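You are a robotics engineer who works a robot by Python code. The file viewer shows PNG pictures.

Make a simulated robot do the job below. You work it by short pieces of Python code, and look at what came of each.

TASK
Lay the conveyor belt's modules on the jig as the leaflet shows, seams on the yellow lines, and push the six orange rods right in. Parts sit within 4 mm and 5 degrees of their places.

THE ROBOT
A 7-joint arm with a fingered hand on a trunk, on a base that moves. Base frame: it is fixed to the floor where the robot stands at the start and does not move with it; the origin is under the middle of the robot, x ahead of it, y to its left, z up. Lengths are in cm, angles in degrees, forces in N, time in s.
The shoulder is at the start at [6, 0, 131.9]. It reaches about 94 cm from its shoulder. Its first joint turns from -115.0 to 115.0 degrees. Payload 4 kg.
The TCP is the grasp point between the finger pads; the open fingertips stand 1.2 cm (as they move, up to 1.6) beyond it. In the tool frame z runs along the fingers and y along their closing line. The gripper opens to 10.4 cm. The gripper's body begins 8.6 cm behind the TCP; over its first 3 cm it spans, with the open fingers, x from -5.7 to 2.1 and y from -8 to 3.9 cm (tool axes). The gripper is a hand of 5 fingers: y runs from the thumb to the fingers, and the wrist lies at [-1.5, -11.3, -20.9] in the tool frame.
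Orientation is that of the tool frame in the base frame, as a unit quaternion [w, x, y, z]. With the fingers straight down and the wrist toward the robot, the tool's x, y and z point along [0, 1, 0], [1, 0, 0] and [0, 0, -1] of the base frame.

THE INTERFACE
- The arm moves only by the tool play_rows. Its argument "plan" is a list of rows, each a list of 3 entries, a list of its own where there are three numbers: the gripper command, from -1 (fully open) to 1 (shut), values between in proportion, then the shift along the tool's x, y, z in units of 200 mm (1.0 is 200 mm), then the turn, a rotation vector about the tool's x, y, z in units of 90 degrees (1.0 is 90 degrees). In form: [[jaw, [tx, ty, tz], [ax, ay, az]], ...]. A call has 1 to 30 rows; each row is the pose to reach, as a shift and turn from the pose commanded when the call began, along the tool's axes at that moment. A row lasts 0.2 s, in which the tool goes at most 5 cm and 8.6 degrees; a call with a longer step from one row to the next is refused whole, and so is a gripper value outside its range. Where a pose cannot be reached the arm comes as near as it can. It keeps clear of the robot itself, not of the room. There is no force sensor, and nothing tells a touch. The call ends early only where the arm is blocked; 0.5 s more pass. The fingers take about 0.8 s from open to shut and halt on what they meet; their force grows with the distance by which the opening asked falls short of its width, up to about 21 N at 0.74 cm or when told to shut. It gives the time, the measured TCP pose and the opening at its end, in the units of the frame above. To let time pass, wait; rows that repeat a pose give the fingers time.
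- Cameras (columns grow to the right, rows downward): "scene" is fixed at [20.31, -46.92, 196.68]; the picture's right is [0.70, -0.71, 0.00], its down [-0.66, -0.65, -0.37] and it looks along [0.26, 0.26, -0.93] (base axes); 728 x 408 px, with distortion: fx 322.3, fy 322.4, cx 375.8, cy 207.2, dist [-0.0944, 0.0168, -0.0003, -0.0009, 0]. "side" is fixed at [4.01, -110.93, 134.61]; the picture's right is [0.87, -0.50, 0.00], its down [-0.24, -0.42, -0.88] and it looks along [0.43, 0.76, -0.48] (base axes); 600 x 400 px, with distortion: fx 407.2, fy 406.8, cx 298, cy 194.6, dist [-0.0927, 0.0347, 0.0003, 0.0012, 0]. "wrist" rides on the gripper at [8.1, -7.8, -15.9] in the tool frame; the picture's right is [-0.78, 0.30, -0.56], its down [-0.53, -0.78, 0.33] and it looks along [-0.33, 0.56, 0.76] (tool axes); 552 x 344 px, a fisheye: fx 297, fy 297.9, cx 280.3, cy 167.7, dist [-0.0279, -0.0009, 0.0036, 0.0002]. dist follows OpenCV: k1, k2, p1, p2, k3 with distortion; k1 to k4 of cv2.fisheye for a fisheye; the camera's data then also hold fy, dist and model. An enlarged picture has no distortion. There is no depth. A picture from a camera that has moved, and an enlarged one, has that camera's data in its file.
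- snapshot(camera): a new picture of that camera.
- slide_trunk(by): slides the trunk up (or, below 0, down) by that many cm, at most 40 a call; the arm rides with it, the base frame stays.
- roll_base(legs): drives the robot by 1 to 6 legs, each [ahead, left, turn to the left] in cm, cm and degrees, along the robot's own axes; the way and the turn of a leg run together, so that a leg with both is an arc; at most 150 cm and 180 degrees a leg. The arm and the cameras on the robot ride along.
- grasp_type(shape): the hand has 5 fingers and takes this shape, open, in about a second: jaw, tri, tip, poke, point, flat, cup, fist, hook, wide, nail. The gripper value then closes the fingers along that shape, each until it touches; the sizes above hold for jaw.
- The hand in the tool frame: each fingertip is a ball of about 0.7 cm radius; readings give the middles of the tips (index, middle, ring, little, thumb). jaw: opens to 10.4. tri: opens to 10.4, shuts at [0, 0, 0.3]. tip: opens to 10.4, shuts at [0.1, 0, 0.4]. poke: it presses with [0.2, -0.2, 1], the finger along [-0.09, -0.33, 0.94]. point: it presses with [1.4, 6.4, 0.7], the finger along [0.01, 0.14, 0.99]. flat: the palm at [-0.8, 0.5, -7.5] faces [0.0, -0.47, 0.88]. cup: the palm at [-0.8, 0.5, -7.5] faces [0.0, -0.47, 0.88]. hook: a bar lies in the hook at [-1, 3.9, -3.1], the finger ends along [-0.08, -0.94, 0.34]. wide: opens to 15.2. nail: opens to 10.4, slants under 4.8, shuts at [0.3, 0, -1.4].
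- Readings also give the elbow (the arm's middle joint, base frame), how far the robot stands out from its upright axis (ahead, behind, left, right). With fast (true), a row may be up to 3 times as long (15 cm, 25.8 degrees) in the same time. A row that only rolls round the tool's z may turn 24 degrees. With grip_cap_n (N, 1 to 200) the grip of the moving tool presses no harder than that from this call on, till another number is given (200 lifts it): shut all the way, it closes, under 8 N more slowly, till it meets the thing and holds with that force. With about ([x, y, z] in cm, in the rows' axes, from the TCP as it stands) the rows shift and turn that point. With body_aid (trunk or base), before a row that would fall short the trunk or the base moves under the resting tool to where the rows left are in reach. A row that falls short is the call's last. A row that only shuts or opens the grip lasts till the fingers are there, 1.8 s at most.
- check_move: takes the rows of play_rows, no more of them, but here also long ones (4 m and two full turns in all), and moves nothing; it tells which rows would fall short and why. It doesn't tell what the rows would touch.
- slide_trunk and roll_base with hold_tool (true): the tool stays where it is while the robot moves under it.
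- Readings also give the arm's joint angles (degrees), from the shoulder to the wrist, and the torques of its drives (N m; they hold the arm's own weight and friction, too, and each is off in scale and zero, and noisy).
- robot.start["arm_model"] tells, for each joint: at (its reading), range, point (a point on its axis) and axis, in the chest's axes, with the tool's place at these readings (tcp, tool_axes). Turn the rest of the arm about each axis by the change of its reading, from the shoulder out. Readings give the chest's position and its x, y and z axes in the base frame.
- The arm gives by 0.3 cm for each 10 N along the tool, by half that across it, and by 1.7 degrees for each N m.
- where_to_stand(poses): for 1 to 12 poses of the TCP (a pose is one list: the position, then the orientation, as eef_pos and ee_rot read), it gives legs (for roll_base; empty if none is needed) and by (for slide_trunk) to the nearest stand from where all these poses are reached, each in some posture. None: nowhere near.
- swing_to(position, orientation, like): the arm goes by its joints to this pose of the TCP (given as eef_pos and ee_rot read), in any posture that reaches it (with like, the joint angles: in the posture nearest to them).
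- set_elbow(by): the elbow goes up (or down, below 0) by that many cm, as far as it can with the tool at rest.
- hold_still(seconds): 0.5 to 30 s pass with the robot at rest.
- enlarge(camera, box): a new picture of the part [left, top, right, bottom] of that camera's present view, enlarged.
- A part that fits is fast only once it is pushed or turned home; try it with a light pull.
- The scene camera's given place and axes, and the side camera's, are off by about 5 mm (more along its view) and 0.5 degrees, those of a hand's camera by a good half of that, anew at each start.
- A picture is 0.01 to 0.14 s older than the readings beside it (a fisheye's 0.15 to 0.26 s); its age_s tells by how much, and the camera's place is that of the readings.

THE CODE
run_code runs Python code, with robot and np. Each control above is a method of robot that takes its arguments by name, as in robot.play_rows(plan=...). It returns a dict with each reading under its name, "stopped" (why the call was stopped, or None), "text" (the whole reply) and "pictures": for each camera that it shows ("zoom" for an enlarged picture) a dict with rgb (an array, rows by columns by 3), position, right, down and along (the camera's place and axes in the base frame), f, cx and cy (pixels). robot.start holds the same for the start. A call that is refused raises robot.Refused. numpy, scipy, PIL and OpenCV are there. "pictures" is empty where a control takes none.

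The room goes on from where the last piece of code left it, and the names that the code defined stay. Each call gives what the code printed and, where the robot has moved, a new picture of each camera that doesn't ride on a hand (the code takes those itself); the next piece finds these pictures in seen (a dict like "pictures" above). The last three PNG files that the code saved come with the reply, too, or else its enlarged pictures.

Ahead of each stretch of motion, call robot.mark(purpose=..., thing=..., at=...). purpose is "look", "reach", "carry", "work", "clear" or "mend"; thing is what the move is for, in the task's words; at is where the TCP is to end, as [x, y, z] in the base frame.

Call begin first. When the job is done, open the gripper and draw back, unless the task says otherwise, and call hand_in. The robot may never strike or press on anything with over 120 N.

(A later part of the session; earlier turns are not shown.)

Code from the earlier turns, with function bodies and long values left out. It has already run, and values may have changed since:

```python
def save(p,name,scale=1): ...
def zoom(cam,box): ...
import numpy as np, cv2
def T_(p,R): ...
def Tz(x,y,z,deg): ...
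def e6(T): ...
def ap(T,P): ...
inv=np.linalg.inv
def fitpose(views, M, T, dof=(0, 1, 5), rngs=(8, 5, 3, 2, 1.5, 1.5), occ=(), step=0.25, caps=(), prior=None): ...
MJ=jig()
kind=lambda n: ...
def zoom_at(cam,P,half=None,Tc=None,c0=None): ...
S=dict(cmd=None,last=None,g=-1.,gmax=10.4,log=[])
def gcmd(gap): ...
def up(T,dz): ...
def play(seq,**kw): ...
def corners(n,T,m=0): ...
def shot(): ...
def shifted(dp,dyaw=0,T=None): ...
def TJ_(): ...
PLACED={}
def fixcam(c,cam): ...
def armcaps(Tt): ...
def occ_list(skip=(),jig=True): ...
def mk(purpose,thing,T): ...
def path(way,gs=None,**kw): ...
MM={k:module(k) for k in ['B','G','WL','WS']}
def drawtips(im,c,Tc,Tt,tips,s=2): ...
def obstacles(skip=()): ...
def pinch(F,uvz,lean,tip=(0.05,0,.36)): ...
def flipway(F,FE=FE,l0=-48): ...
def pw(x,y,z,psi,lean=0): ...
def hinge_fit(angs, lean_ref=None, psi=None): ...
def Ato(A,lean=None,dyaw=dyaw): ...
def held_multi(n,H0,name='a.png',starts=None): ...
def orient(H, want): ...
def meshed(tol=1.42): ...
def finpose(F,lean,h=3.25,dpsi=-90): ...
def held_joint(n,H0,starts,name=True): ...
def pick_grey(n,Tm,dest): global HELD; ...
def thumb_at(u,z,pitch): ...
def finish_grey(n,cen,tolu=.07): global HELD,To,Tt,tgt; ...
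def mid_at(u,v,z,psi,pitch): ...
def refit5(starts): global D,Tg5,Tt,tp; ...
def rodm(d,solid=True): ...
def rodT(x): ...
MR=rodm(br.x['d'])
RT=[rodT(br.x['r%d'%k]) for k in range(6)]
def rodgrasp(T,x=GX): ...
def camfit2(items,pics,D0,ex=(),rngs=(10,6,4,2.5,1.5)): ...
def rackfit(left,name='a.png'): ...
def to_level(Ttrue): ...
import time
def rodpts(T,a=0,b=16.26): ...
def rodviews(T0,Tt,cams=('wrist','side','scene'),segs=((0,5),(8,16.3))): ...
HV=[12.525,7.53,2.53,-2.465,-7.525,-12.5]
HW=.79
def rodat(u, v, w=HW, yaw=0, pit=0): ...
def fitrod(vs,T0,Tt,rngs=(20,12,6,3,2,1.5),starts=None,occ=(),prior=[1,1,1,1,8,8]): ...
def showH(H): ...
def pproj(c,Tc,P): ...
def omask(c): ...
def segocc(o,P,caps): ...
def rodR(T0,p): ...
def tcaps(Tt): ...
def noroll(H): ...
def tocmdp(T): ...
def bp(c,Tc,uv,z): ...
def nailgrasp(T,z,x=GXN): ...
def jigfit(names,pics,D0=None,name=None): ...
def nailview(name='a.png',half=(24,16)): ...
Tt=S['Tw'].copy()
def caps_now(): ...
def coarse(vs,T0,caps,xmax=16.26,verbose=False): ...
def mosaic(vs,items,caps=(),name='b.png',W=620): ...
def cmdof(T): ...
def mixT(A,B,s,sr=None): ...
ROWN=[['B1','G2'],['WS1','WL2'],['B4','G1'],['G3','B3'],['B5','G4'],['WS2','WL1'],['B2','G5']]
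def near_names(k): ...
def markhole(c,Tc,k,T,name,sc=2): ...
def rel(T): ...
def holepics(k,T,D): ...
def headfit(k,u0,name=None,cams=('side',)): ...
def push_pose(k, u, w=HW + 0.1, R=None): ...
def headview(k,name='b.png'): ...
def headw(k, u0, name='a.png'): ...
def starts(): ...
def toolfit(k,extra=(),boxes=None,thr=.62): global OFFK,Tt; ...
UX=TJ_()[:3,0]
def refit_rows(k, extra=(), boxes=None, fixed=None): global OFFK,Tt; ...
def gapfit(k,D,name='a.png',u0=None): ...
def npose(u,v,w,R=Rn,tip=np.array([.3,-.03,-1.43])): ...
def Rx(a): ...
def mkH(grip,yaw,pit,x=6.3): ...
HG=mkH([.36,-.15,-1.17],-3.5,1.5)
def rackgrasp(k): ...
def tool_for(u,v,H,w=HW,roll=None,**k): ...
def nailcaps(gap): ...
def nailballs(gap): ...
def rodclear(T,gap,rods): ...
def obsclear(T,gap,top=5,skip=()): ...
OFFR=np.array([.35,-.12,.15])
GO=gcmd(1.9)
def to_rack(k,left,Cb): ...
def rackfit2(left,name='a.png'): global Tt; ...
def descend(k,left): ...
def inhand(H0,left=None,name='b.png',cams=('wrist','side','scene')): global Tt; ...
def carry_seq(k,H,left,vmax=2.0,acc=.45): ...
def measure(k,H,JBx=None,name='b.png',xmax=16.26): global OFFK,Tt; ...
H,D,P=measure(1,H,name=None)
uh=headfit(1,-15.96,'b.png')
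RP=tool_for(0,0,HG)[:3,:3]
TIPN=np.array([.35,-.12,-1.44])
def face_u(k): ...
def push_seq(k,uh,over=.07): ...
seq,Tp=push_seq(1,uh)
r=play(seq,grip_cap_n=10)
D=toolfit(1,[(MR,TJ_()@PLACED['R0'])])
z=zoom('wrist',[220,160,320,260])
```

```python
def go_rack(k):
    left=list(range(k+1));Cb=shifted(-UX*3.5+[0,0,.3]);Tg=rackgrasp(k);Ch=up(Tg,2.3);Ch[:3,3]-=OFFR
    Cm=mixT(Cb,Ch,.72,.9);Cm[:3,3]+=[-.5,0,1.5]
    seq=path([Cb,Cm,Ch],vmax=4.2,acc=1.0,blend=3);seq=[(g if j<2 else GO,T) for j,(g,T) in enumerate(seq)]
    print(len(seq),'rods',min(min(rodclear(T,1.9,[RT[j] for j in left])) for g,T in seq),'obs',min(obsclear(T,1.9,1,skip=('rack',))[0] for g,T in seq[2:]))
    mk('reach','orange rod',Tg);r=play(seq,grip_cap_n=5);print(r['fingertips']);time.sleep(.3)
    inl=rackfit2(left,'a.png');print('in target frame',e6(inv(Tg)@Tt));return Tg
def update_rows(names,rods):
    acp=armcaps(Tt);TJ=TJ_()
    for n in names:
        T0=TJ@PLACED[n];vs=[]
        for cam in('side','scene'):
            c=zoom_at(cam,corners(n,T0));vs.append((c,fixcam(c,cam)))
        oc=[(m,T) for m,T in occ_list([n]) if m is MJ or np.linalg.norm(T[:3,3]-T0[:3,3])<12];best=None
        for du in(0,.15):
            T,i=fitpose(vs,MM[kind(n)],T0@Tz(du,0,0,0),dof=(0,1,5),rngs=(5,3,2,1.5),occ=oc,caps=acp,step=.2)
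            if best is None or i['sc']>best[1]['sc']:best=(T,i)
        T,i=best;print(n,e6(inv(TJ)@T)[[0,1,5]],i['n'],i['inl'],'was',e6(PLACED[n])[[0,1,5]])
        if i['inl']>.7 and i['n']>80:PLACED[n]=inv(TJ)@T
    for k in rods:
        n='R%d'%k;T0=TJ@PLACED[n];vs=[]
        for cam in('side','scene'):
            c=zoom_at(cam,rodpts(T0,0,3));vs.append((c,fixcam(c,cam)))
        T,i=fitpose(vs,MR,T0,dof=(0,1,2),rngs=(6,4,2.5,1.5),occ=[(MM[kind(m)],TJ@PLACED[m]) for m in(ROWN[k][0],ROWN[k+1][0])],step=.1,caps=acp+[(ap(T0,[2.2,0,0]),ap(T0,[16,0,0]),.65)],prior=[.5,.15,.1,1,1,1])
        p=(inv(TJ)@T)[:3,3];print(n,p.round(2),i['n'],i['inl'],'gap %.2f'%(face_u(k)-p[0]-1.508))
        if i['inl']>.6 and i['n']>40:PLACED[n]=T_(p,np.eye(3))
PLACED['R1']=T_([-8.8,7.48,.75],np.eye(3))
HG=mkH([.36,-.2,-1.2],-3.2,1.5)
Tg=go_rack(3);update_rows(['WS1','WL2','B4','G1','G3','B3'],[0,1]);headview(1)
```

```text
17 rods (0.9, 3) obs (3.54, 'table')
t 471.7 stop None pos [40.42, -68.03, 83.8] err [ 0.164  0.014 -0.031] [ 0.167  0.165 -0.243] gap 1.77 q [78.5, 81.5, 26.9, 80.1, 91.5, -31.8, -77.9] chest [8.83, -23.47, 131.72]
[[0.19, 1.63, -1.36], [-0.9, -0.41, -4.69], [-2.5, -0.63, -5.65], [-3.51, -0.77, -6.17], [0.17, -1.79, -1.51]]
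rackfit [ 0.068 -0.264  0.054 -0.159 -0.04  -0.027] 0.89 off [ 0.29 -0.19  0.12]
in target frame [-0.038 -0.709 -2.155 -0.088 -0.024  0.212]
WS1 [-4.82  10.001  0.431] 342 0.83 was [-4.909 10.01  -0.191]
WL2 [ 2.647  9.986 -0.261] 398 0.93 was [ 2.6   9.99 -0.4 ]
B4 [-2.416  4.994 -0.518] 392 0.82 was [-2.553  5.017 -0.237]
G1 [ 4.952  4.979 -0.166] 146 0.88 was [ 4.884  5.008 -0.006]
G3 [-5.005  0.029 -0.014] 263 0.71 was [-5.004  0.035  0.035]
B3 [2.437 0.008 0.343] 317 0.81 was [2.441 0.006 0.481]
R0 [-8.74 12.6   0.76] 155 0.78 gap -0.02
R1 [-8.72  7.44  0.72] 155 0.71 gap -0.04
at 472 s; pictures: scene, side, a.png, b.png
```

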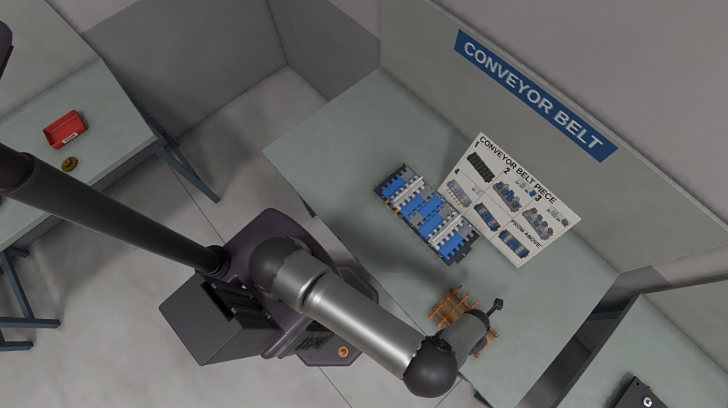

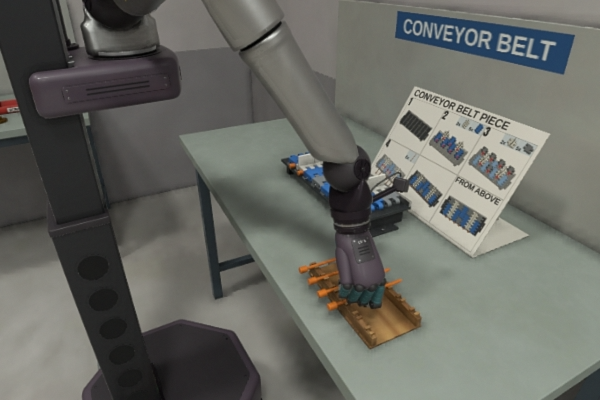

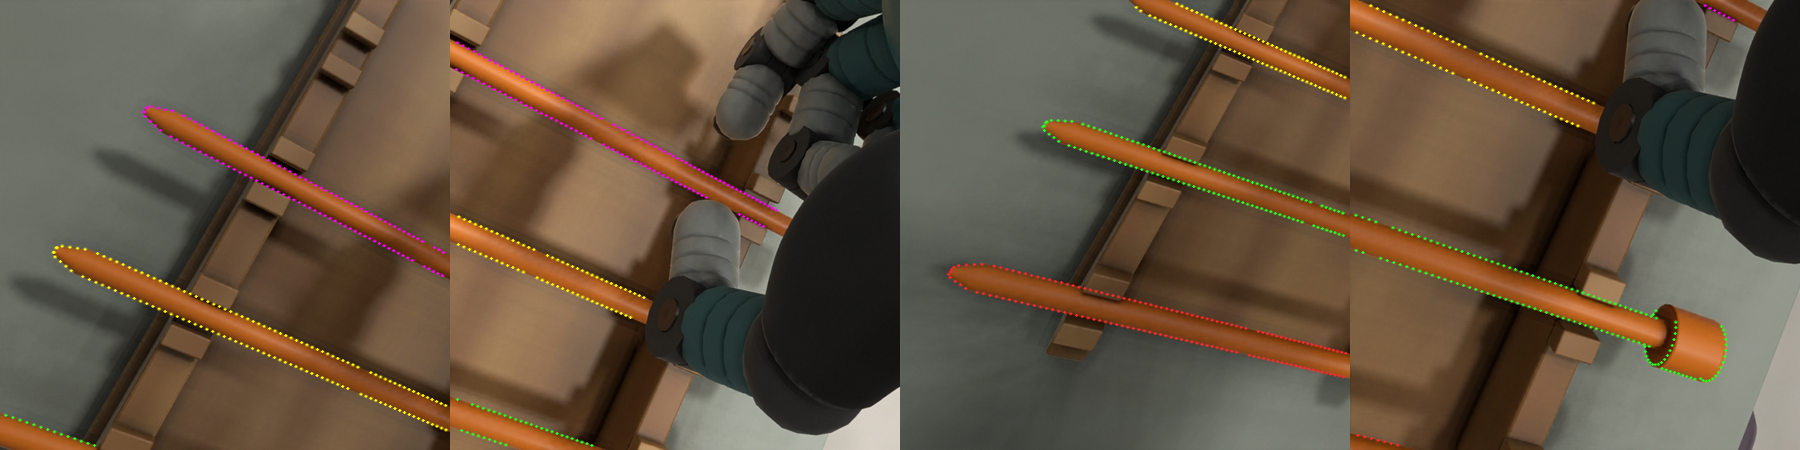

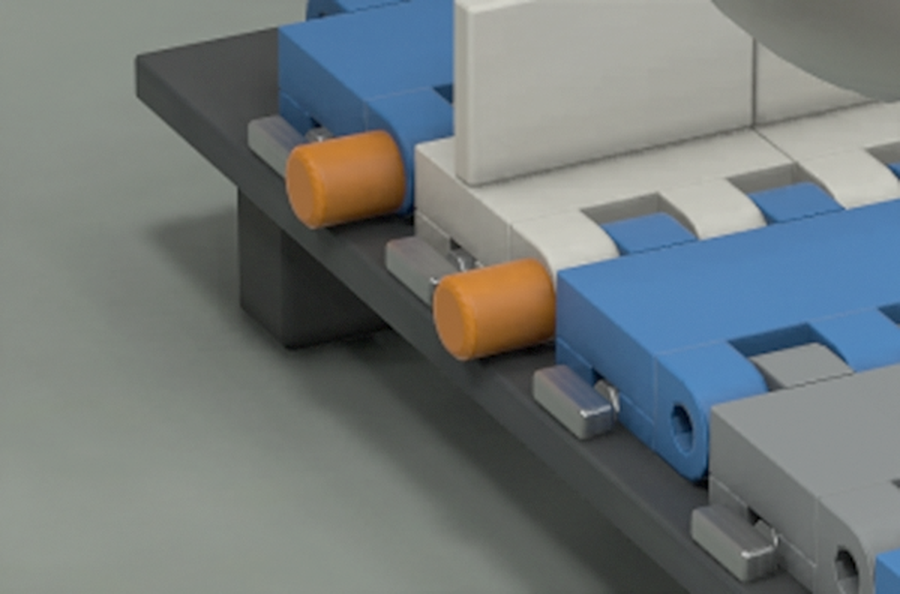

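```python
def rod_in_rack(k):
    vs=rodviews(RT[k],Tt,cams=('wrist','side'),segs=((0,16.3),));T,i=fitrod(vs,RT[k],Tt,rngs=(12,8,5,3,2,1.5),starts=[(0,0)]);H=noroll(inv(Tt)@T);print(i,e6(inv(RT[k])@T));showH(H);return H
def pick(k):
    Tg=rackgrasp(k);seq=path([up(to_level(Tg),-.07)],vmax=.9,acc=.3);r=play(seq);time.sleep(.3)
    inl=rackfit2(list(range(k+1)),None);H=rod_in_rack(k);g=ap(H,[6.3,0,0]);print('grip point',g.round(2))
    if -1.31<g[2]<-1.05 and abs(g[1]+.2)<.25:
        r=play([(1.0,S['cmd'].copy())],grip_cap_n=5);print(r['fingertips']);time.sleep(1.0)
        if k: rackfit2(list(range(k)),None)
        else: shot()
        H=rod_in_rack(k)
    else: print('NOT CLOSED')
    z=zoom('wrist',[235,165,325,255]);z['rgb']=(255*(z['rgb']/255.)**.6).astype(np.uint8);save(z,'c.png',1.5)
    return H
H=pick(3)
```

```text
t 473.4 stop None pos [40.55, -67.97, 81.63] err [0.236 0.007 0.136] [-0.062  0.139 -0.02 ] gap 1.77 q [77.5, 84.6, 25.9, 77.3, 90.3, -30.9, -76.9] chest [8.84, -23.46, 131.72]
rackfit [ 0.06  -0.143  0.109 -0.066 -0.054 -0.16 ] 0.86 off [ 0.35 -0.09  0.33]
{'n': 186, 'inl': 0.89, 'rms': 0.28, 'sc': 145.9674240919527} [-0.002  0.002  0.014 -0.     0.055  0.001]
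in hand: head [-5.97  0.32 -1.27] grip [ 0.51 -0.07 -1.1 ] tip [10.25 -0.64 -0.84] yaw -3.4 pitch 1.5
grip point [ 0.31 -0.06 -1.1 ]
t 475.0 stop None pos [40.43, -68.0, 81.62] err [ 0.116 -0.023  0.126] [ 0.054  0.172 -0.244] gap 0.16 q [77.5, 84.6, 26.0, 77.3, 90.4, -30.9, -77.1] chest [8.84, -23.49, 131.72]
[[0.35, 0.5, -1.44], [-0.85, -0.27, -5.31], [-2.44, -0.74, -6.21], [-3.59, -0.84, -6.71], [0.31, -1.02, -1.57]]
rackfit [ 0.11  -0.067 -0.045  0.127  0.178  0.088] 0.85 off [ 0.33 -0.15  0.14]
{'n': 173, 'inl': 0.87, 'rms': 0.28, 'sc': 130.15683720832567} [-0.01   0.017 -0.018 -0.    -0.567  0.049]
in hand: head [-5.98  0.18 -1.37] grip [ 0.5  -0.23 -1.29] tip [10.24 -0.84 -1.17] yaw -3.6 pitch 0.7
at 475 s; pictures: scene, side, c.png
```

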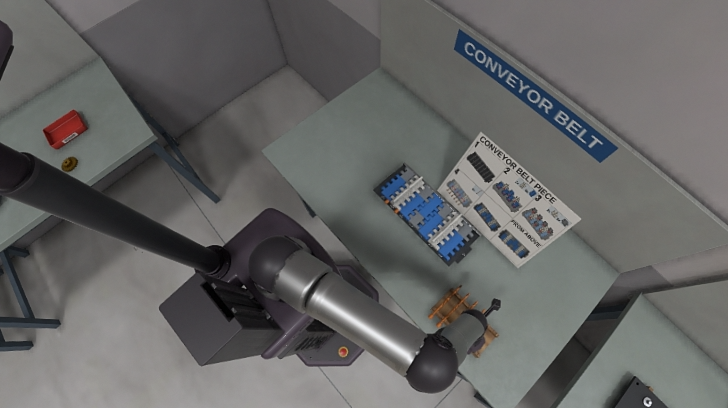

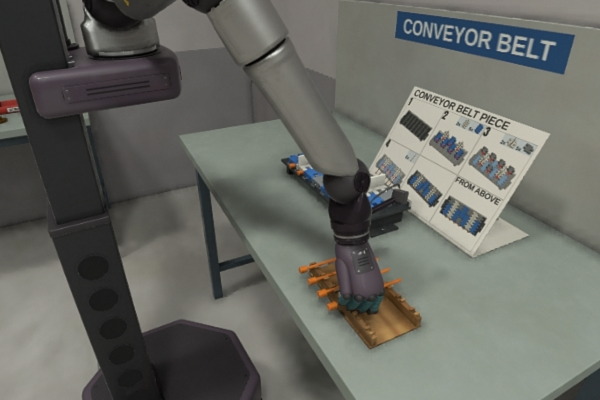

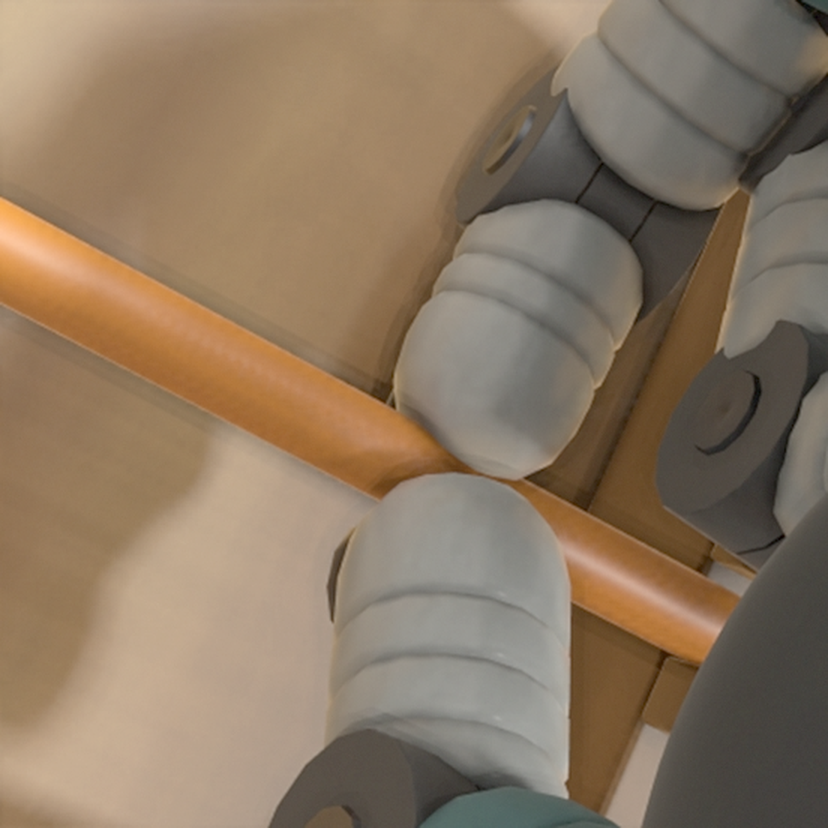

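```python
def hole_v(k):
    n=ROWN[k][0];L=4.95 if kind(n) in('B','WL') else 2.45;return float(ap(PLACED[n],[-L,-2.5,0])[1])
def lift(k,j,H):
    HV[j]=hole_v(j);mk('carry','orange rod',tool_for(-8.9,HV[j],H))
    seq=[(1.0,shifted([0,0,dz])) for dz in(.25,.8,1.5,2.1,2.55,2.75)];r=play(seq);print(r['fingertips']);time.sleep(.4)
    return inhand(H,list(range(k)) if k>1 else None,cams=('wrist','side'))
OFFJ=np.array([.25,-.08,.12])
H,i=lift(3,2,H);print(HV)
g=ap(H,[6.3,0,0]);ok=i['inl']>.6 and -1.4<g[2]<-.8
if ok:
    seq=carry_seq(2,H,[0,1,2],vmax=1.6,acc=.35)
    if len(seq)>30: seq=carry_seq(2,H,[0,1,2],vmax=1.7,acc=.4)
    assert len(seq)<=30
    r=play(seq);print(r['fingertips']);time.sleep(.3);H,D,P=measure(2,H);save(S['w'],'a.png',1.5)
```

```text
t 476.7 stop None pos [40.39, -67.93, 84.32] err [0.076 0.047 0.076] [ 0.047  0.059 -0.264] gap 0.0 q [78.4, 80.8, 27.0, 80.7, 91.8, -31.9, -77.8] chest [8.83, -23.47, 131.72]
[[0.46, 0.57, -1.29], [-0.93, -0.37, -5.33], [-2.47, -0.54, -6.22], [-3.65, -0.66, -6.7], [0.29, -1.1, -1.54]]
rackfit [ 0.154 -0.187 -0.145  0.051 -0.033  0.016] 0.87 off [ 0.33 -0.04 -0.02]
{'n': 174, 'inl': 0.82, 'rms': 0.22, 'sc': 131.5460623269897}
in hand: head [-5.94  0.08 -1.6 ] grip [ 0.52 -0.31 -1.02] tip [10.23 -0.89 -0.14] yaw -3.4 pitch 5.2
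[12.525, 7.518200747610193, 2.5390907597743984, -2.465, -7.525, -12.5]
31 rods (1.37, 4) tip [[-9.5, -38.1, 0.3], [-9.6, -32.6, 0.4], [-9.7, -24.9, 0.6], [-9.7, -17.1, 0.7], [-9.8, -9.3, 0.9], [-9.5, -1.6, 0.9], [-8.9, 2.5, 0.8]]
29 rods (1.34, 4) tip [[-9.5, -38.1, 0.3], [-9.6, -31.9, 0.4], [-9.7, -23.7, 0.6], [-9.8, -15.4, 0.8], [-9.9, -7.1, 0.9], [-9.1, 0.8, 0.8]]
t 483.3 stop None pos [43.47, -26.86, 84.37] err [0.095 0.131 0.207] [0.052 0.029 0.009] gap 0.0 q [51.1, 93.4, 41.7, 119.3, 54.0, -68.3, 1.9] chest [9.05, -23.18, 131.49]
[[0.46, 0.57, -1.29], [-0.93, -0.37, -5.33], [-2.47, -0.54, -6.22], [-3.65, -0.66, -6.7], [0.29, -1.1, -1.54]]
camfit [-0.029 -0.126 -0.013  0.031 -0.05  -0.02 ] 0.64 off [ 0.22 -0.11  0.14]
{'n': 196, 'inl': 0.95, 'rms': 0.23, 'sc': 171.06981304973004}
in hand: head [-5.94  0.04 -1.66] grip [ 0.51 -0.28 -0.95] tip [10.2  -0.75  0.13] yaw -2.8 pitch 6.3
vs hole line: head [-25.19  -0.03   0.1 ] grip [-18.79  -0.04  -0.05] tip [-8.93 -0.05 -0.29]
at 483 s; pictures: scene, side, b.png, a.png
```

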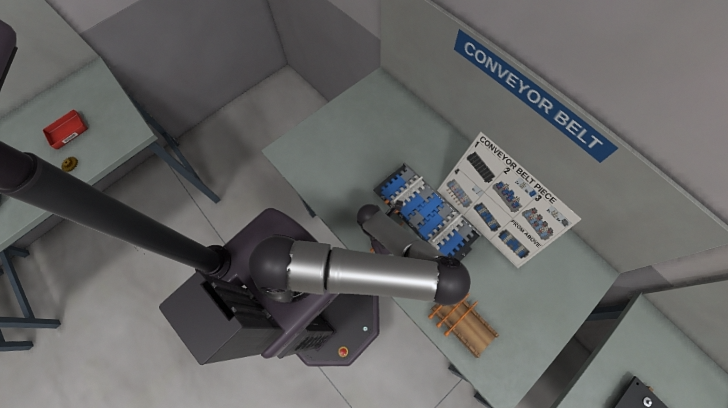

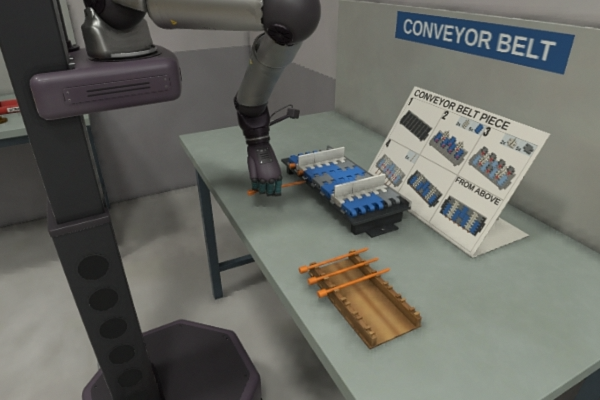

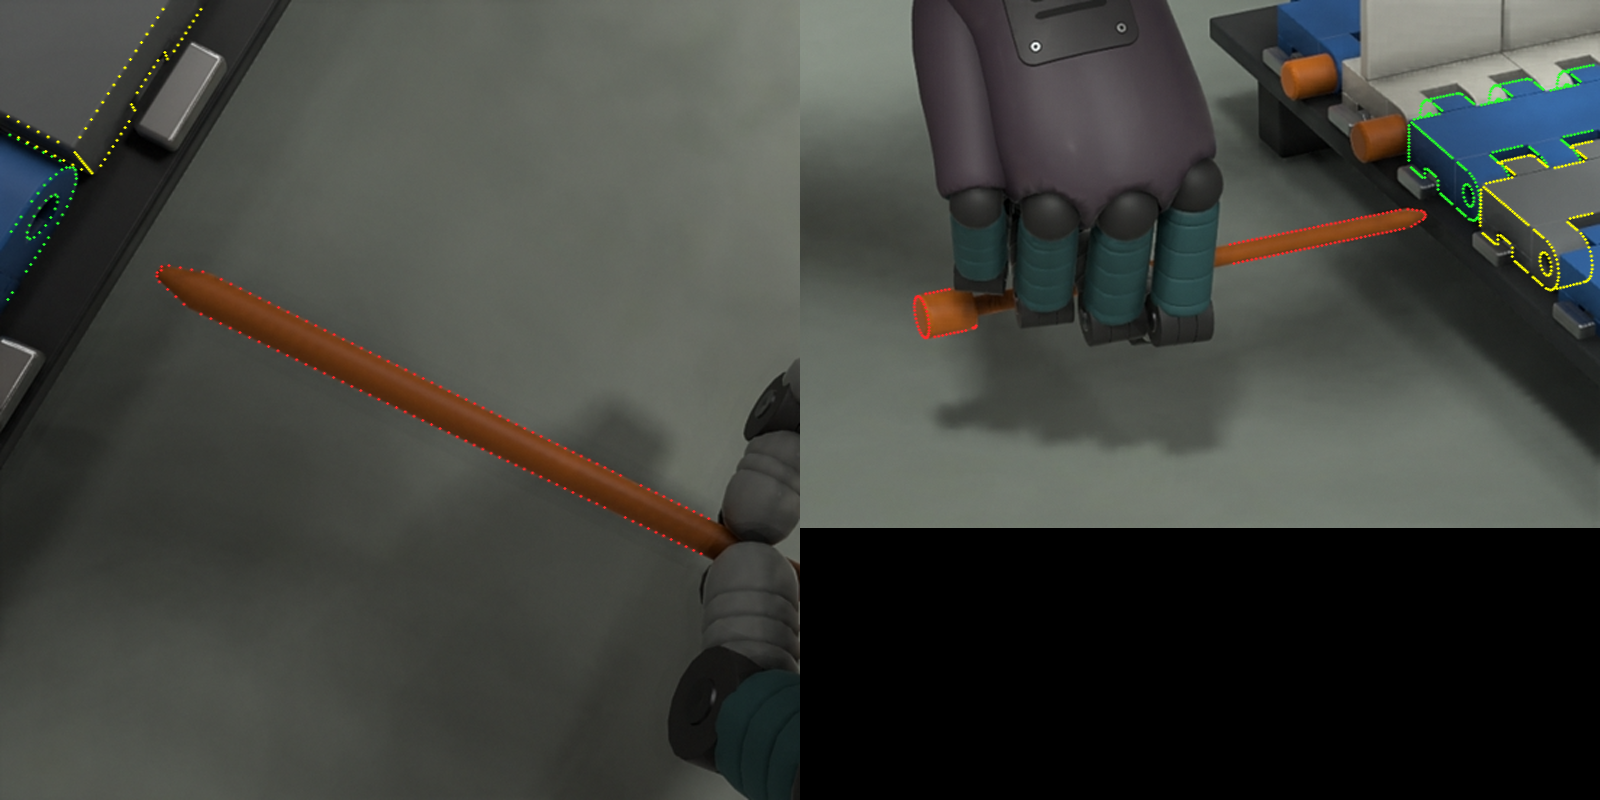

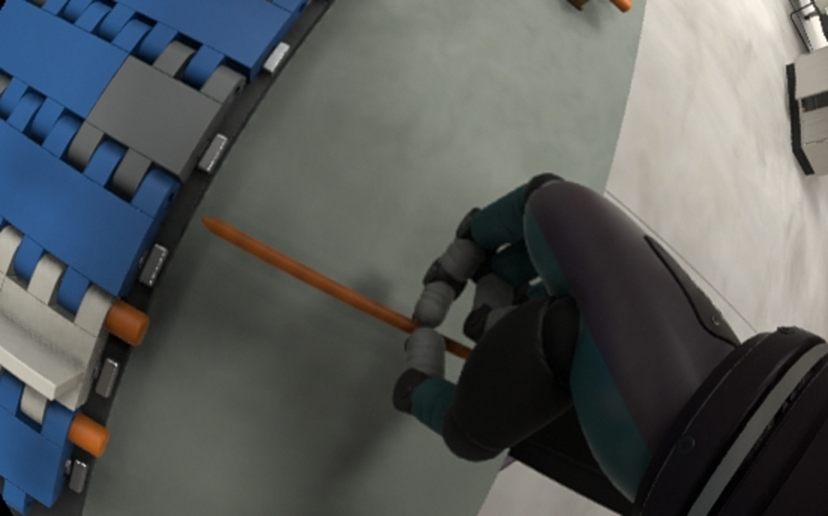

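```python
def insert(k,H):
    mk('work','orange rod',tool_for(.3,HV[k],H));uf=face_u(k)
    seq=path([rel(tool_for(uf-.45,HV[k],H))],vmax=.5,wmax=1.6,acc=.22);r=play(seq);time.sleep(.3)
    H,D,P=measure(k,H,name=None);holepics(k,Tt@H,D)
    if np.hypot(*P[2,1:])>.13 or np.hypot(*P[0,1:])>.45: print('NOT ALIGNED');return H,None
    seq=path([rel(tool_for(0.3,HV[k],H))],vmax=.8,acc=.15);r=play(seq);print(r['fingertips']);time.sleep(.3)
    D=toolfit(k,[(MR,rodat(.3,HV[k]))]+[(MR,TJ_()@PLACED['R%d'%j]) for j in range(max(0,k-2),k)]);uh=headfit(k,-15.96,'b.png');return H,uh
H,uh=insert(2,H)
if uh is not None: seq,Tp=push_seq(2,uh,over=0.0)
```

```text
t 484.7 stop None pos [44.56, -27.17, 84.27] err [ 0.07  -0.147  0.061] [ 0.14  -0.009  0.021] gap 0.0 q [50.6, 93.3, 42.0, 118.5, 53.3, -68.1, 2.4] chest [9.05, -23.18, 131.49]
camfit [-0.089 -0.112  0.119  0.017  0.097 -0.152] 0.64 off [ 0.16 -0.12  0.15]
{'n': 196, 'inl': 0.92, 'rms': 0.25, 'sc': 163.45287265932393}
in hand: head [-5.91  0.08 -1.58] grip [ 0.54 -0.25 -0.88] tip [10.23 -0.74  0.17] yaw -2.9 pitch 6.2
vs hole line: head [-24.12  -0.01  -0.07] grip [-17.72  -0.02  -0.07] tip [-7.86 -0.02 -0.07]
t 488.3 stop None pos [52.7, -27.45, 84.32] err [0.062 0.035 0.043] [0.075 0.104 0.119] gap 0.0 q [46.3, 92.9, 47.5, 105.6, 62.7, -65.9, -9.0] chest [9.0, -23.18, 131.93]
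[[0.46, 0.57, -1.29], [-0.93, -0.37, -5.33], [-2.47, -0.54, -6.22], [-3.65, -0.66, -6.7], [0.29, -1.1, -1.54]]
camfit [-0.092 -0.142  0.102  0.029  0.421 -0.042] 0.68 off [ 0.15 -0.13  0.25] tcp [  -9.932    2.639   -0.063 -159.855   -4.585   -4.871]
head [-15.93   2.54   0.85] {'n': 65, 'inl': 0.75, 'rms': 0.24, 'sc': 45.03140222343561}
tips at [-9.73  2.24  1.35] face -7.39
22 rod clearance sliding back [(0.77, 0), (0.81, 0), (0.8, 0), (0.43, 0), (0.42, 0), (0.81, 0), (1.03, 0)] end [(0.58, 'deck'), (0.91, 'B5')] [(1.24, 0)]
at 488 s; pictures: scene, side, a.png, c.png, b.png
```

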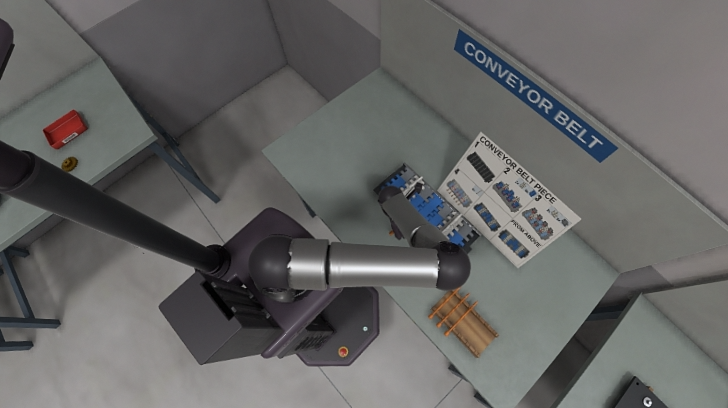

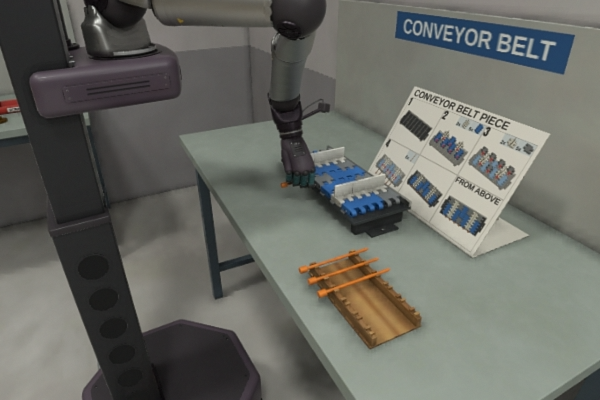

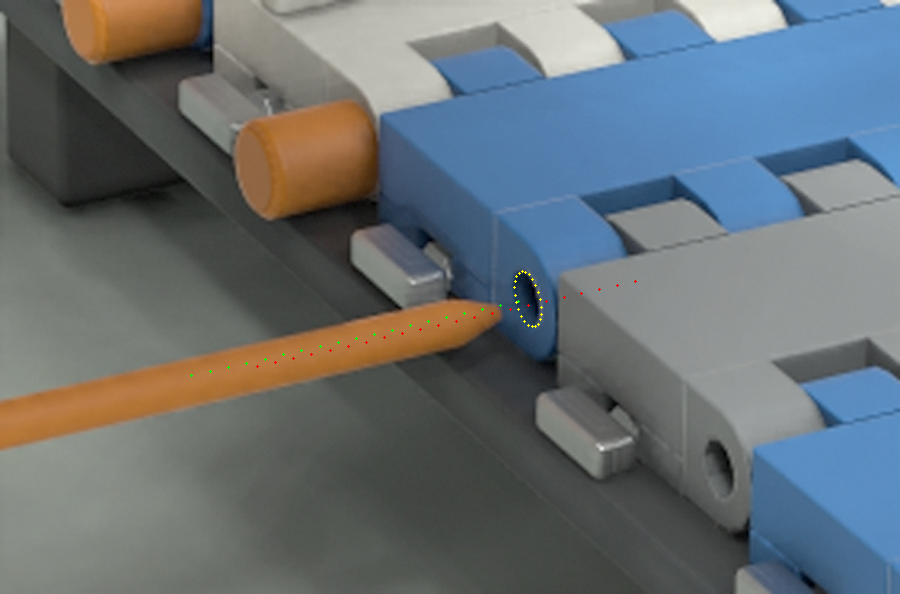

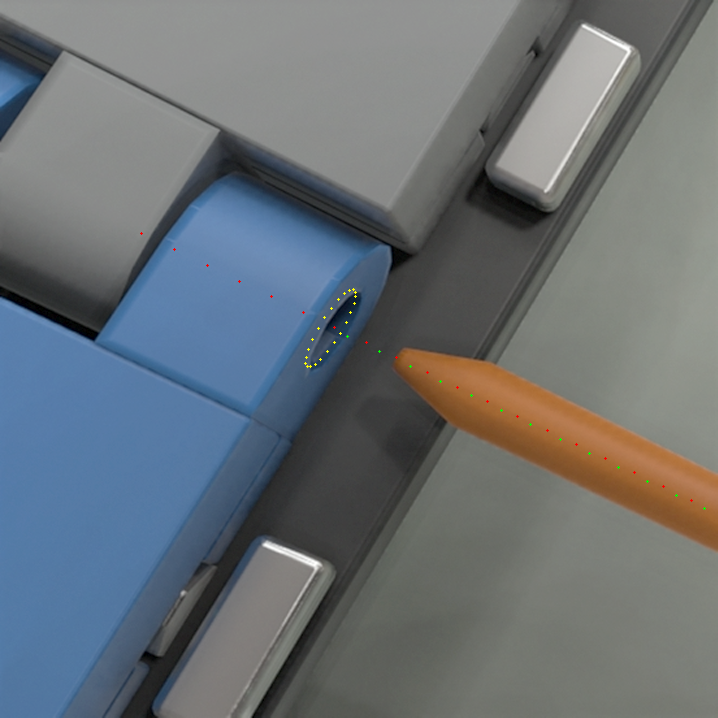

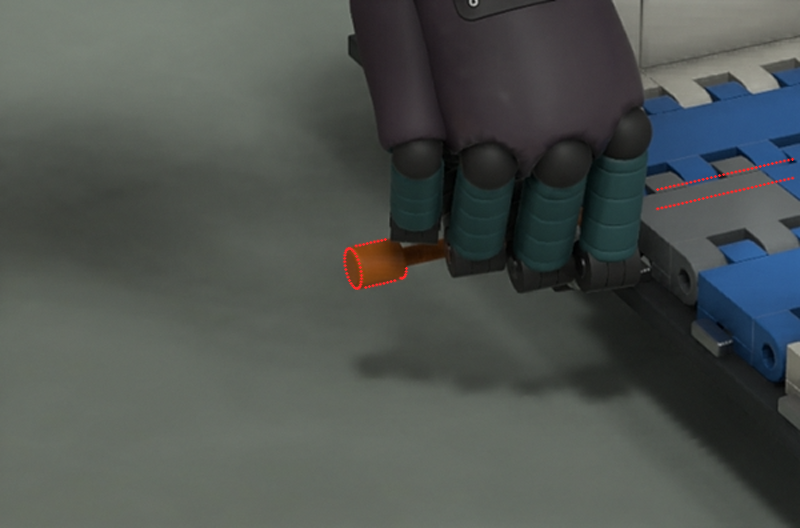

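```python
def do_push(k,seq,Tp):
    mk('work','orange rod',Tp);r=play(seq,grip_cap_n=10);print(r['fingertips'],r['joint torques'])
    time.sleep(.3);D=toolfit(k,[(MR,TJ_()@PLACED['R%d'%j]) for j in range(max(0,k-2),k)],thr=.55);g=gapfit(k,D)
    z=zoom('wrist',[220,160,320,260]);z['rgb']=(255*(z['rgb']/255.)**.7).astype(np.uint8);save(z,'c.png',1.5);return g
g=do_push(2,seq,Tp)
```

```text
t 495.1 stop None pos [52.74, -27.04, 83.81] err [0.069 0.144 0.025] [ 0.047 -0.018  0.047] gap 0.0 q [44.8, 93.1, 48.1, 102.6, 68.5, -66.2, -14.9] chest [8.99, -23.17, 131.59]
[[0.64, 0.31, -1.33], [-0.85, -0.21, -5.94], [-2.49, -0.44, -6.59], [-3.72, -0.64, -7.06], [0.22, -0.73, -1.59]] [-0.94, -18.04, 6.12, 0.48, 0.09, -0.41, -0.27]
camfit [ 0.017 -0.099  0.123 -0.052  0.166 -0.244] 0.44 off [ 0.18 -0.03  0.21] tcp [  -9.885    3.038   -0.593 -159.857   -0.491   -3.904]
B4 [-2.315  5.004  0.     0.     0.    -0.347] {'n': 809, 'inl': 0.69, 'rms': 0.42, 'sc': 420.88261749332924} face [-7.28  2.53  0.  ]
head [-8.72  2.59  0.74] {'n': 95, 'inl': 0.68, 'rms': 0.38, 'sc': 48.20265628475419} gap -0.07
at 495 s; pictures: scene, side, a.png, c.png
```

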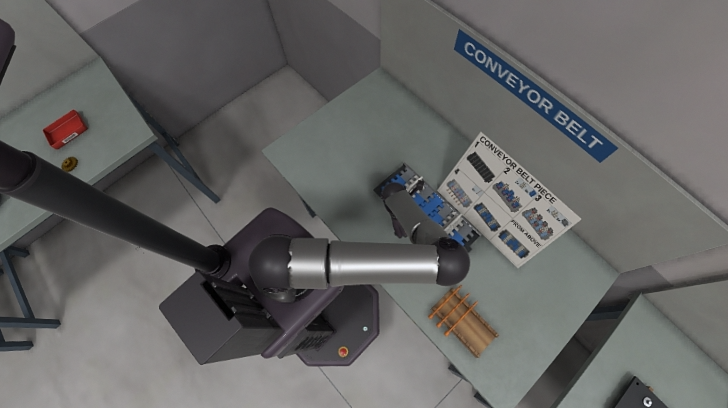

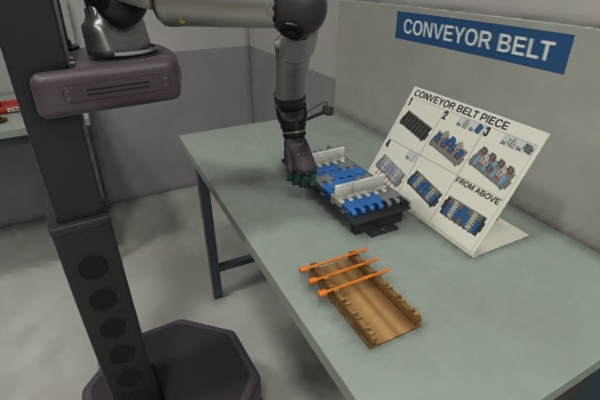

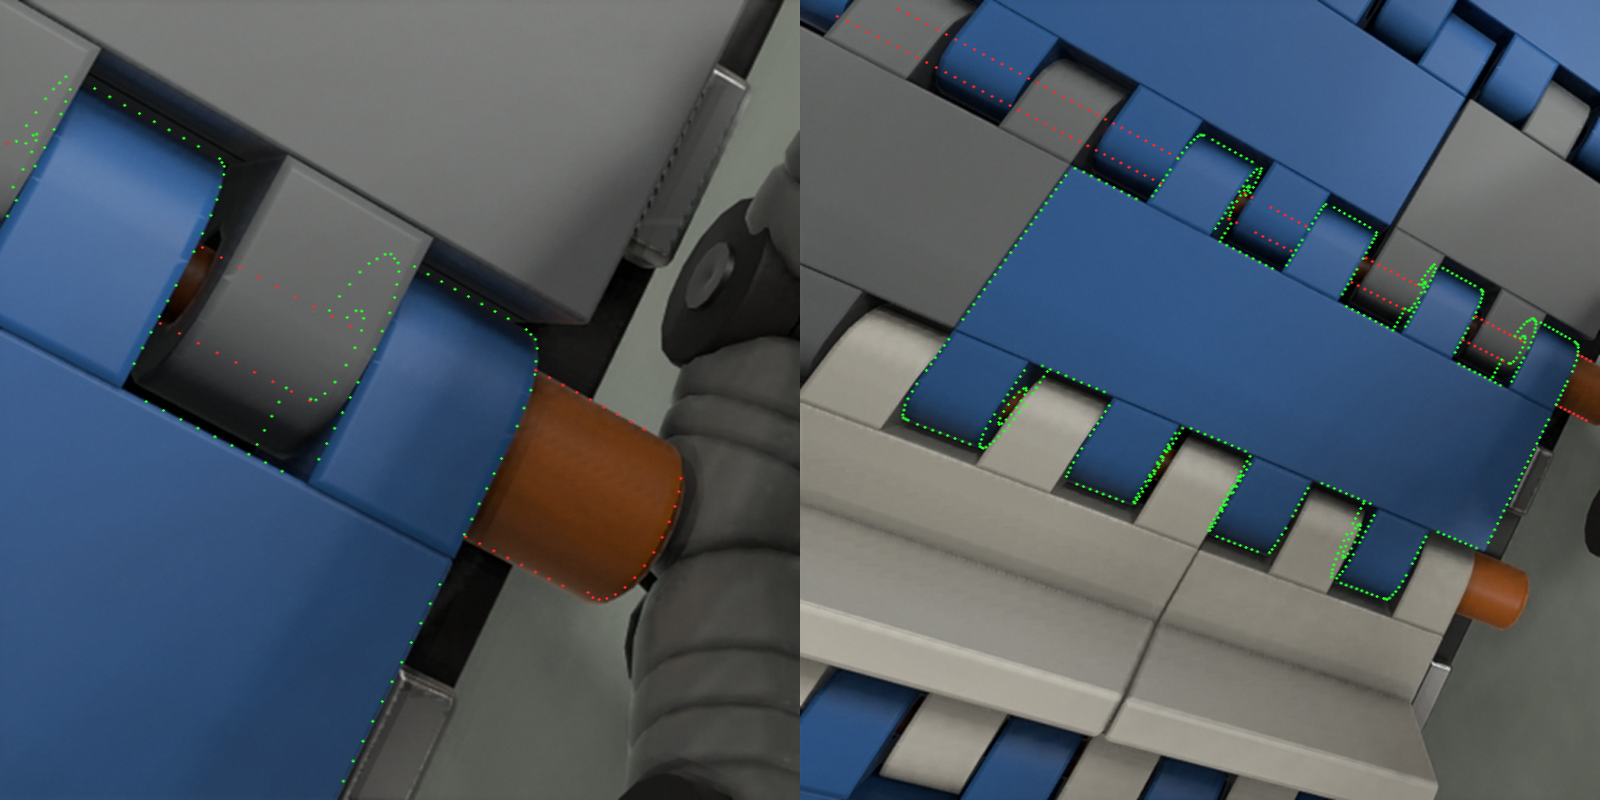

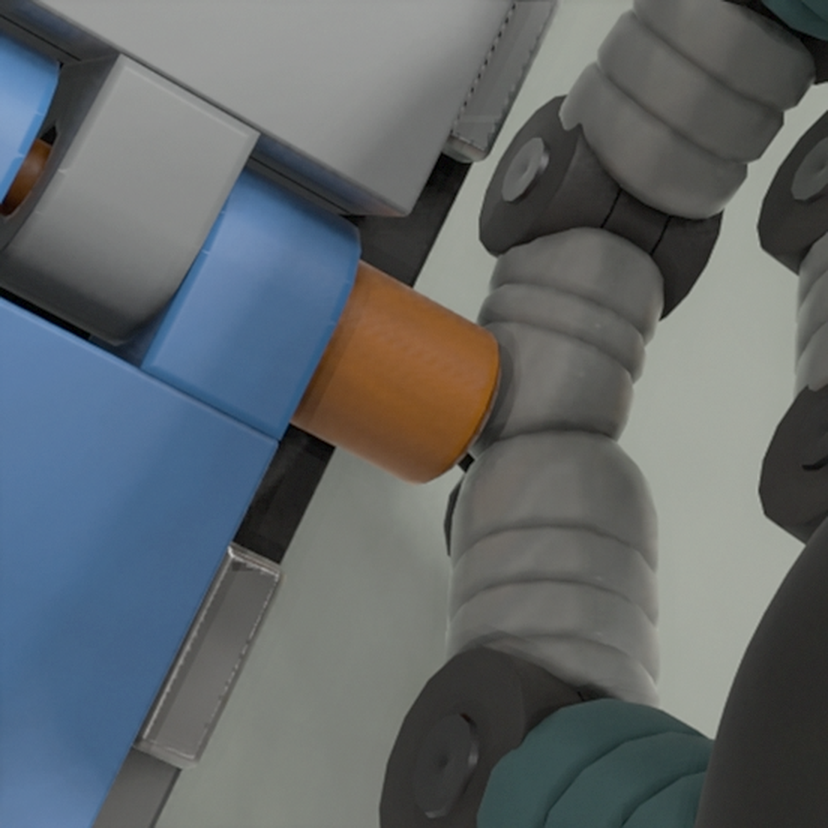

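```python
PLACED['R2']=T_([-8.78,2.57,.75],np.eye(3))
Tg=go_rack(2);update_rows(['WS1','B4','G1','G3','B3','B5','G4'],[1,2]);headview(2)
e=e6(inv(Tg)@Tt)
if abs(e[0])<.4 and abs(e[1]+.75)<.4: H=pick(2)
```

```text
15 rods (0.94, 3) obs (3.54, 'table')
t 499.3 stop None pos [40.4, -64.52, 83.8] err [-0.075 -0.128 -0.033] [-0.185 -0.04  -0.297] gap 1.92 q [81.3, 81.7, 31.9, 86.9, 80.3, -36.3, -68.1] chest [8.83, -23.23, 131.48]
[[0.3, 1.61, -1.36], [-0.91, -0.42, -4.66], [-2.52, -0.69, -5.57], [-3.83, -0.78, -6.21], [0.13, -1.73, -1.49]]
rackfit [-0.039 -0.223  0.093 -0.041 -0.08   0.025] 0.83 off [ 0.21 -0.25  0.1 ]
in target frame [-0.108 -0.639 -2.168 -0.179  0.187  0.183]
WS1 [-4.816 10.001  0.51 ] 304 0.86 was [-4.82  10.001  0.431]
B4 [-2.264  5.03  -0.117] 352 0.79 was [-2.416  4.994 -0.518]
G1 [ 5.117  4.999 -0.025] 156 0.82 was [ 4.952  4.979 -0.166]
G3 [-4.943  0.021 -0.537] 218 0.78 was [-5.005  0.029 -0.014]
B3 [ 2.553  0.006 -0.431] 306 0.75 was [2.437 0.008 0.343]
B5 [-2.591 -5.022  0.032] 345 0.72 was [-2.62  -5.017  0.182]
G4 [ 4.948 -4.99   0.566] 183 0.76 was [ 4.947 -4.974  0.691]
R1 [-8.72  7.45  0.72] 137 0.71 gap -0.04
R2 [-8.72  2.62  0.71] 118 0.75 gap -0.01
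t 500.9 stop None pos [40.97, -64.17, 81.53] err [0.359 0.094 0.022] [ 0.046  0.04  -0.162] gap 1.92 q [79.9, 84.8, 30.8, 84.3, 78.9, -35.5, -66.9] chest [8.84, -23.23, 131.48]
rackfit [-0.042 -0.072  0.076 -0.036 -0.054 -0.062] 0.82 off [ 0.35 -0.09  0.28]
{'n': 191, 'inl': 0.83, 'rms': 0.29, 'sc': 136.16634015810828} [-0.006  0.002  0.014 -0.     0.054  0.002]
in hand: head [-6.05  0.36 -1.34] grip [ 0.43 -0.02 -1.16] tip [10.17 -0.58 -0.89] yaw -3.3 pitch 1.6
grip point [ 0.23 -0.   -1.17]
t 502.4 stop None pos [40.95, -64.17, 81.51] err [0.339 0.094 0.002] [ 0.046  0.04  -0.162] gap 0.13 q [79.9, 84.8, 30.8, 84.3, 78.9, -35.6, -66.9] chest [8.84, -23.23, 131.47]
[[0.39, 0.65, -1.37], [-0.93, -0.41, -5.08], [-2.45, -0.65, -5.84], [-3.58, -0.78, -6.5], [0.22, -1.09, -1.5]]
rackfit [ 0.003 -0.043 -0.118  0.409  0.105 -0.007] 0.83 off [ 0.38 -0.06  0.07]
{'n': 179, 'inl': 0.87, 'rms': 0.27, 'sc': 138.00251746406965} [ 0.037  0.13   0.013 -0.001 -0.349  0.167]
in hand: head [-6.05  0.18 -1.48] grip [ 0.44 -0.23 -1.36] tip [10.18 -0.84 -1.18] yaw -3.6 pitch 1.1
at 502 s; pictures: scene, side, a.png, b.png, c.png
```

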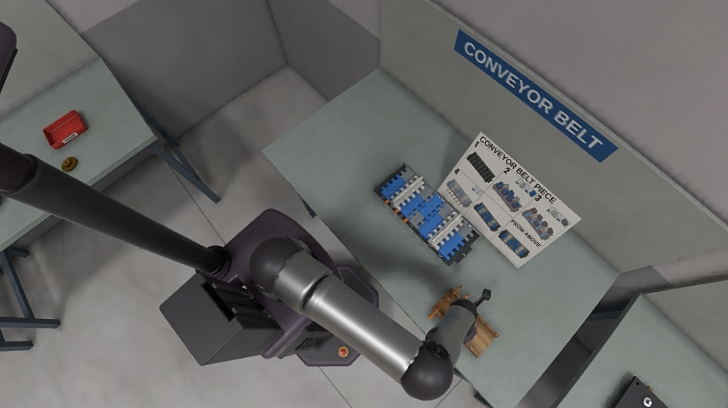

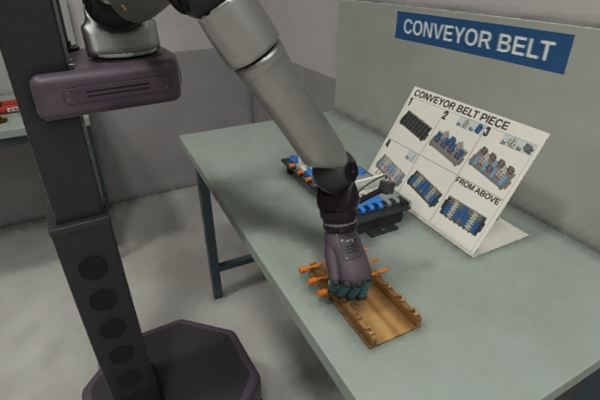

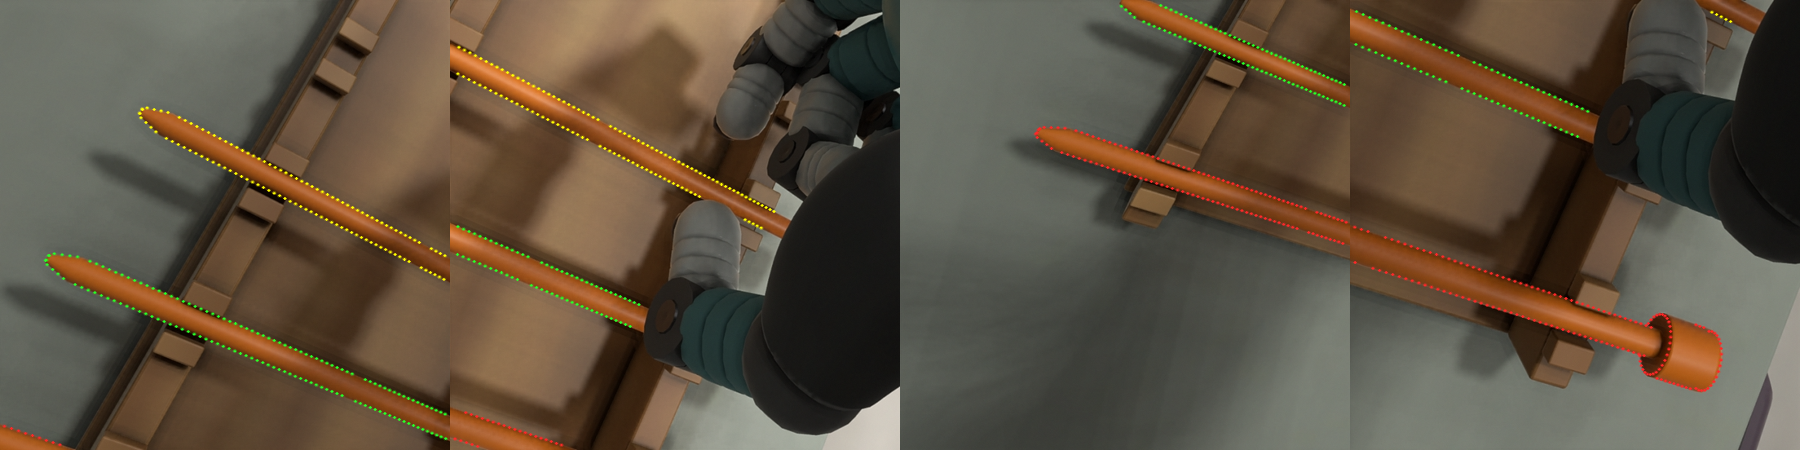

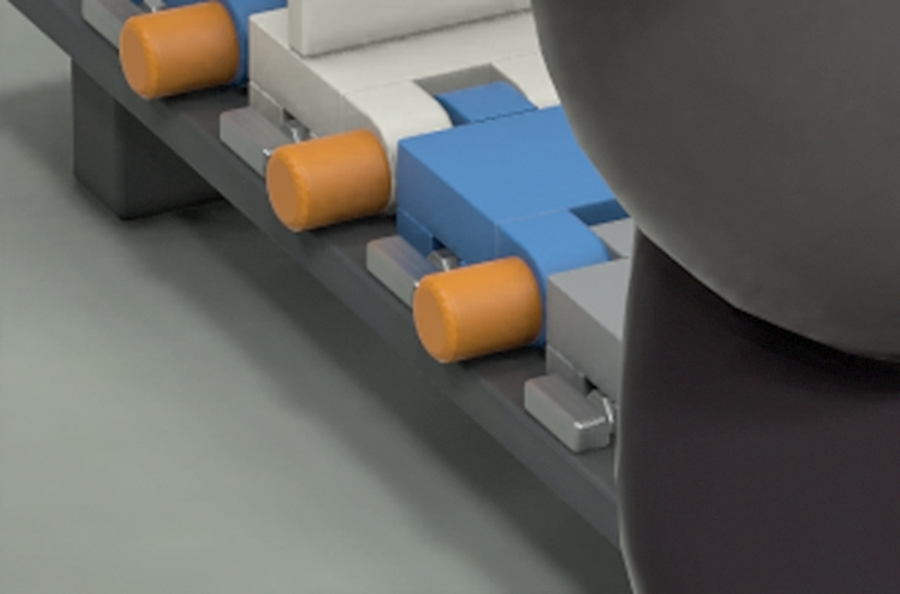

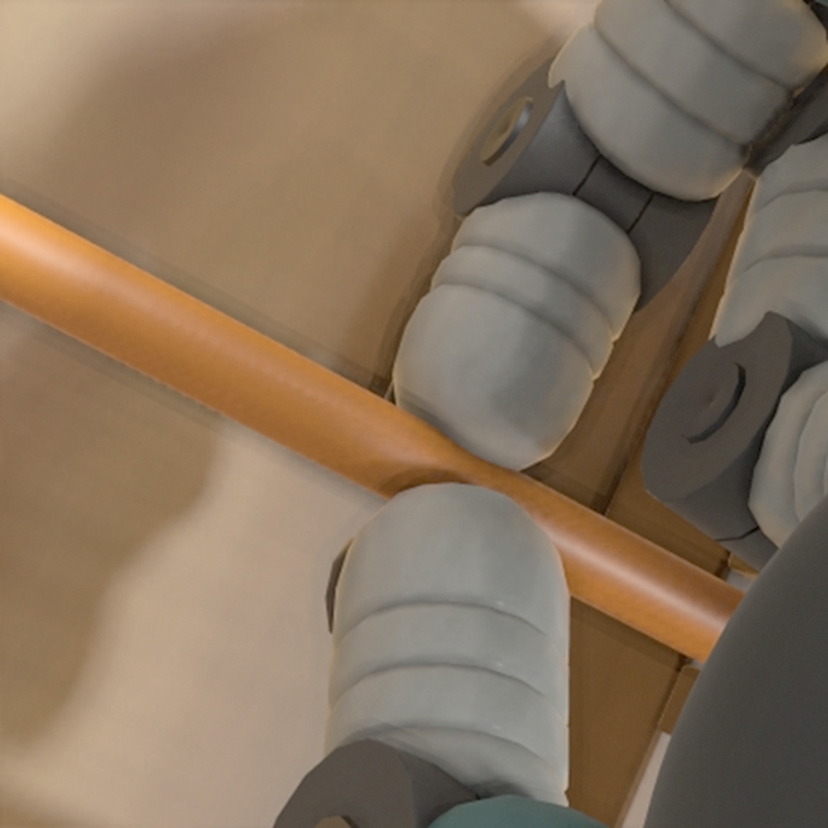

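```python
H,i=lift(2,3,H);print(HV)
z=zoom('wrist',[235,165,325,255]);z['rgb']=(255*(z['rgb']/255.)**.6).astype(np.uint8);save(z,'c.png',1.5)
```

```text
t 504.2 stop None pos [40.91, -64.12, 84.31] err [0.299 0.144 0.052] [ 0.046  0.04  -0.162] gap 0.13 q [80.8, 80.8, 31.8, 87.5, 81.2, -36.4, -68.1] chest [8.83, -23.23, 131.48]
[[0.48, 0.55, -1.32], [-0.9, -0.43, -5.31], [-2.48, -0.56, -6.05], [-3.61, -0.7, -6.62], [0.28, -1.1, -1.52]]
rackfit [ 0.043 -0.12  -0.104  0.358  0.06   0.   ] 0.87 off [ 0.37 -0.06  0.03]
{'n': 177, 'inl': 0.86, 'rms': 0.26, 'sc': 135.07289697595536}
in hand: head [-6.05  0.37 -1.42] grip [ 0.42 -0.24 -1.34] tip [10.14 -1.15 -1.22] yaw -5.4 pitch 0.7
[12.525, 7.518200747610193, 2.5390907597743984, -2.4562629310384545, -7.525, -12.5]
at 504 s; pictures: scene, side, b.png, c.png
```

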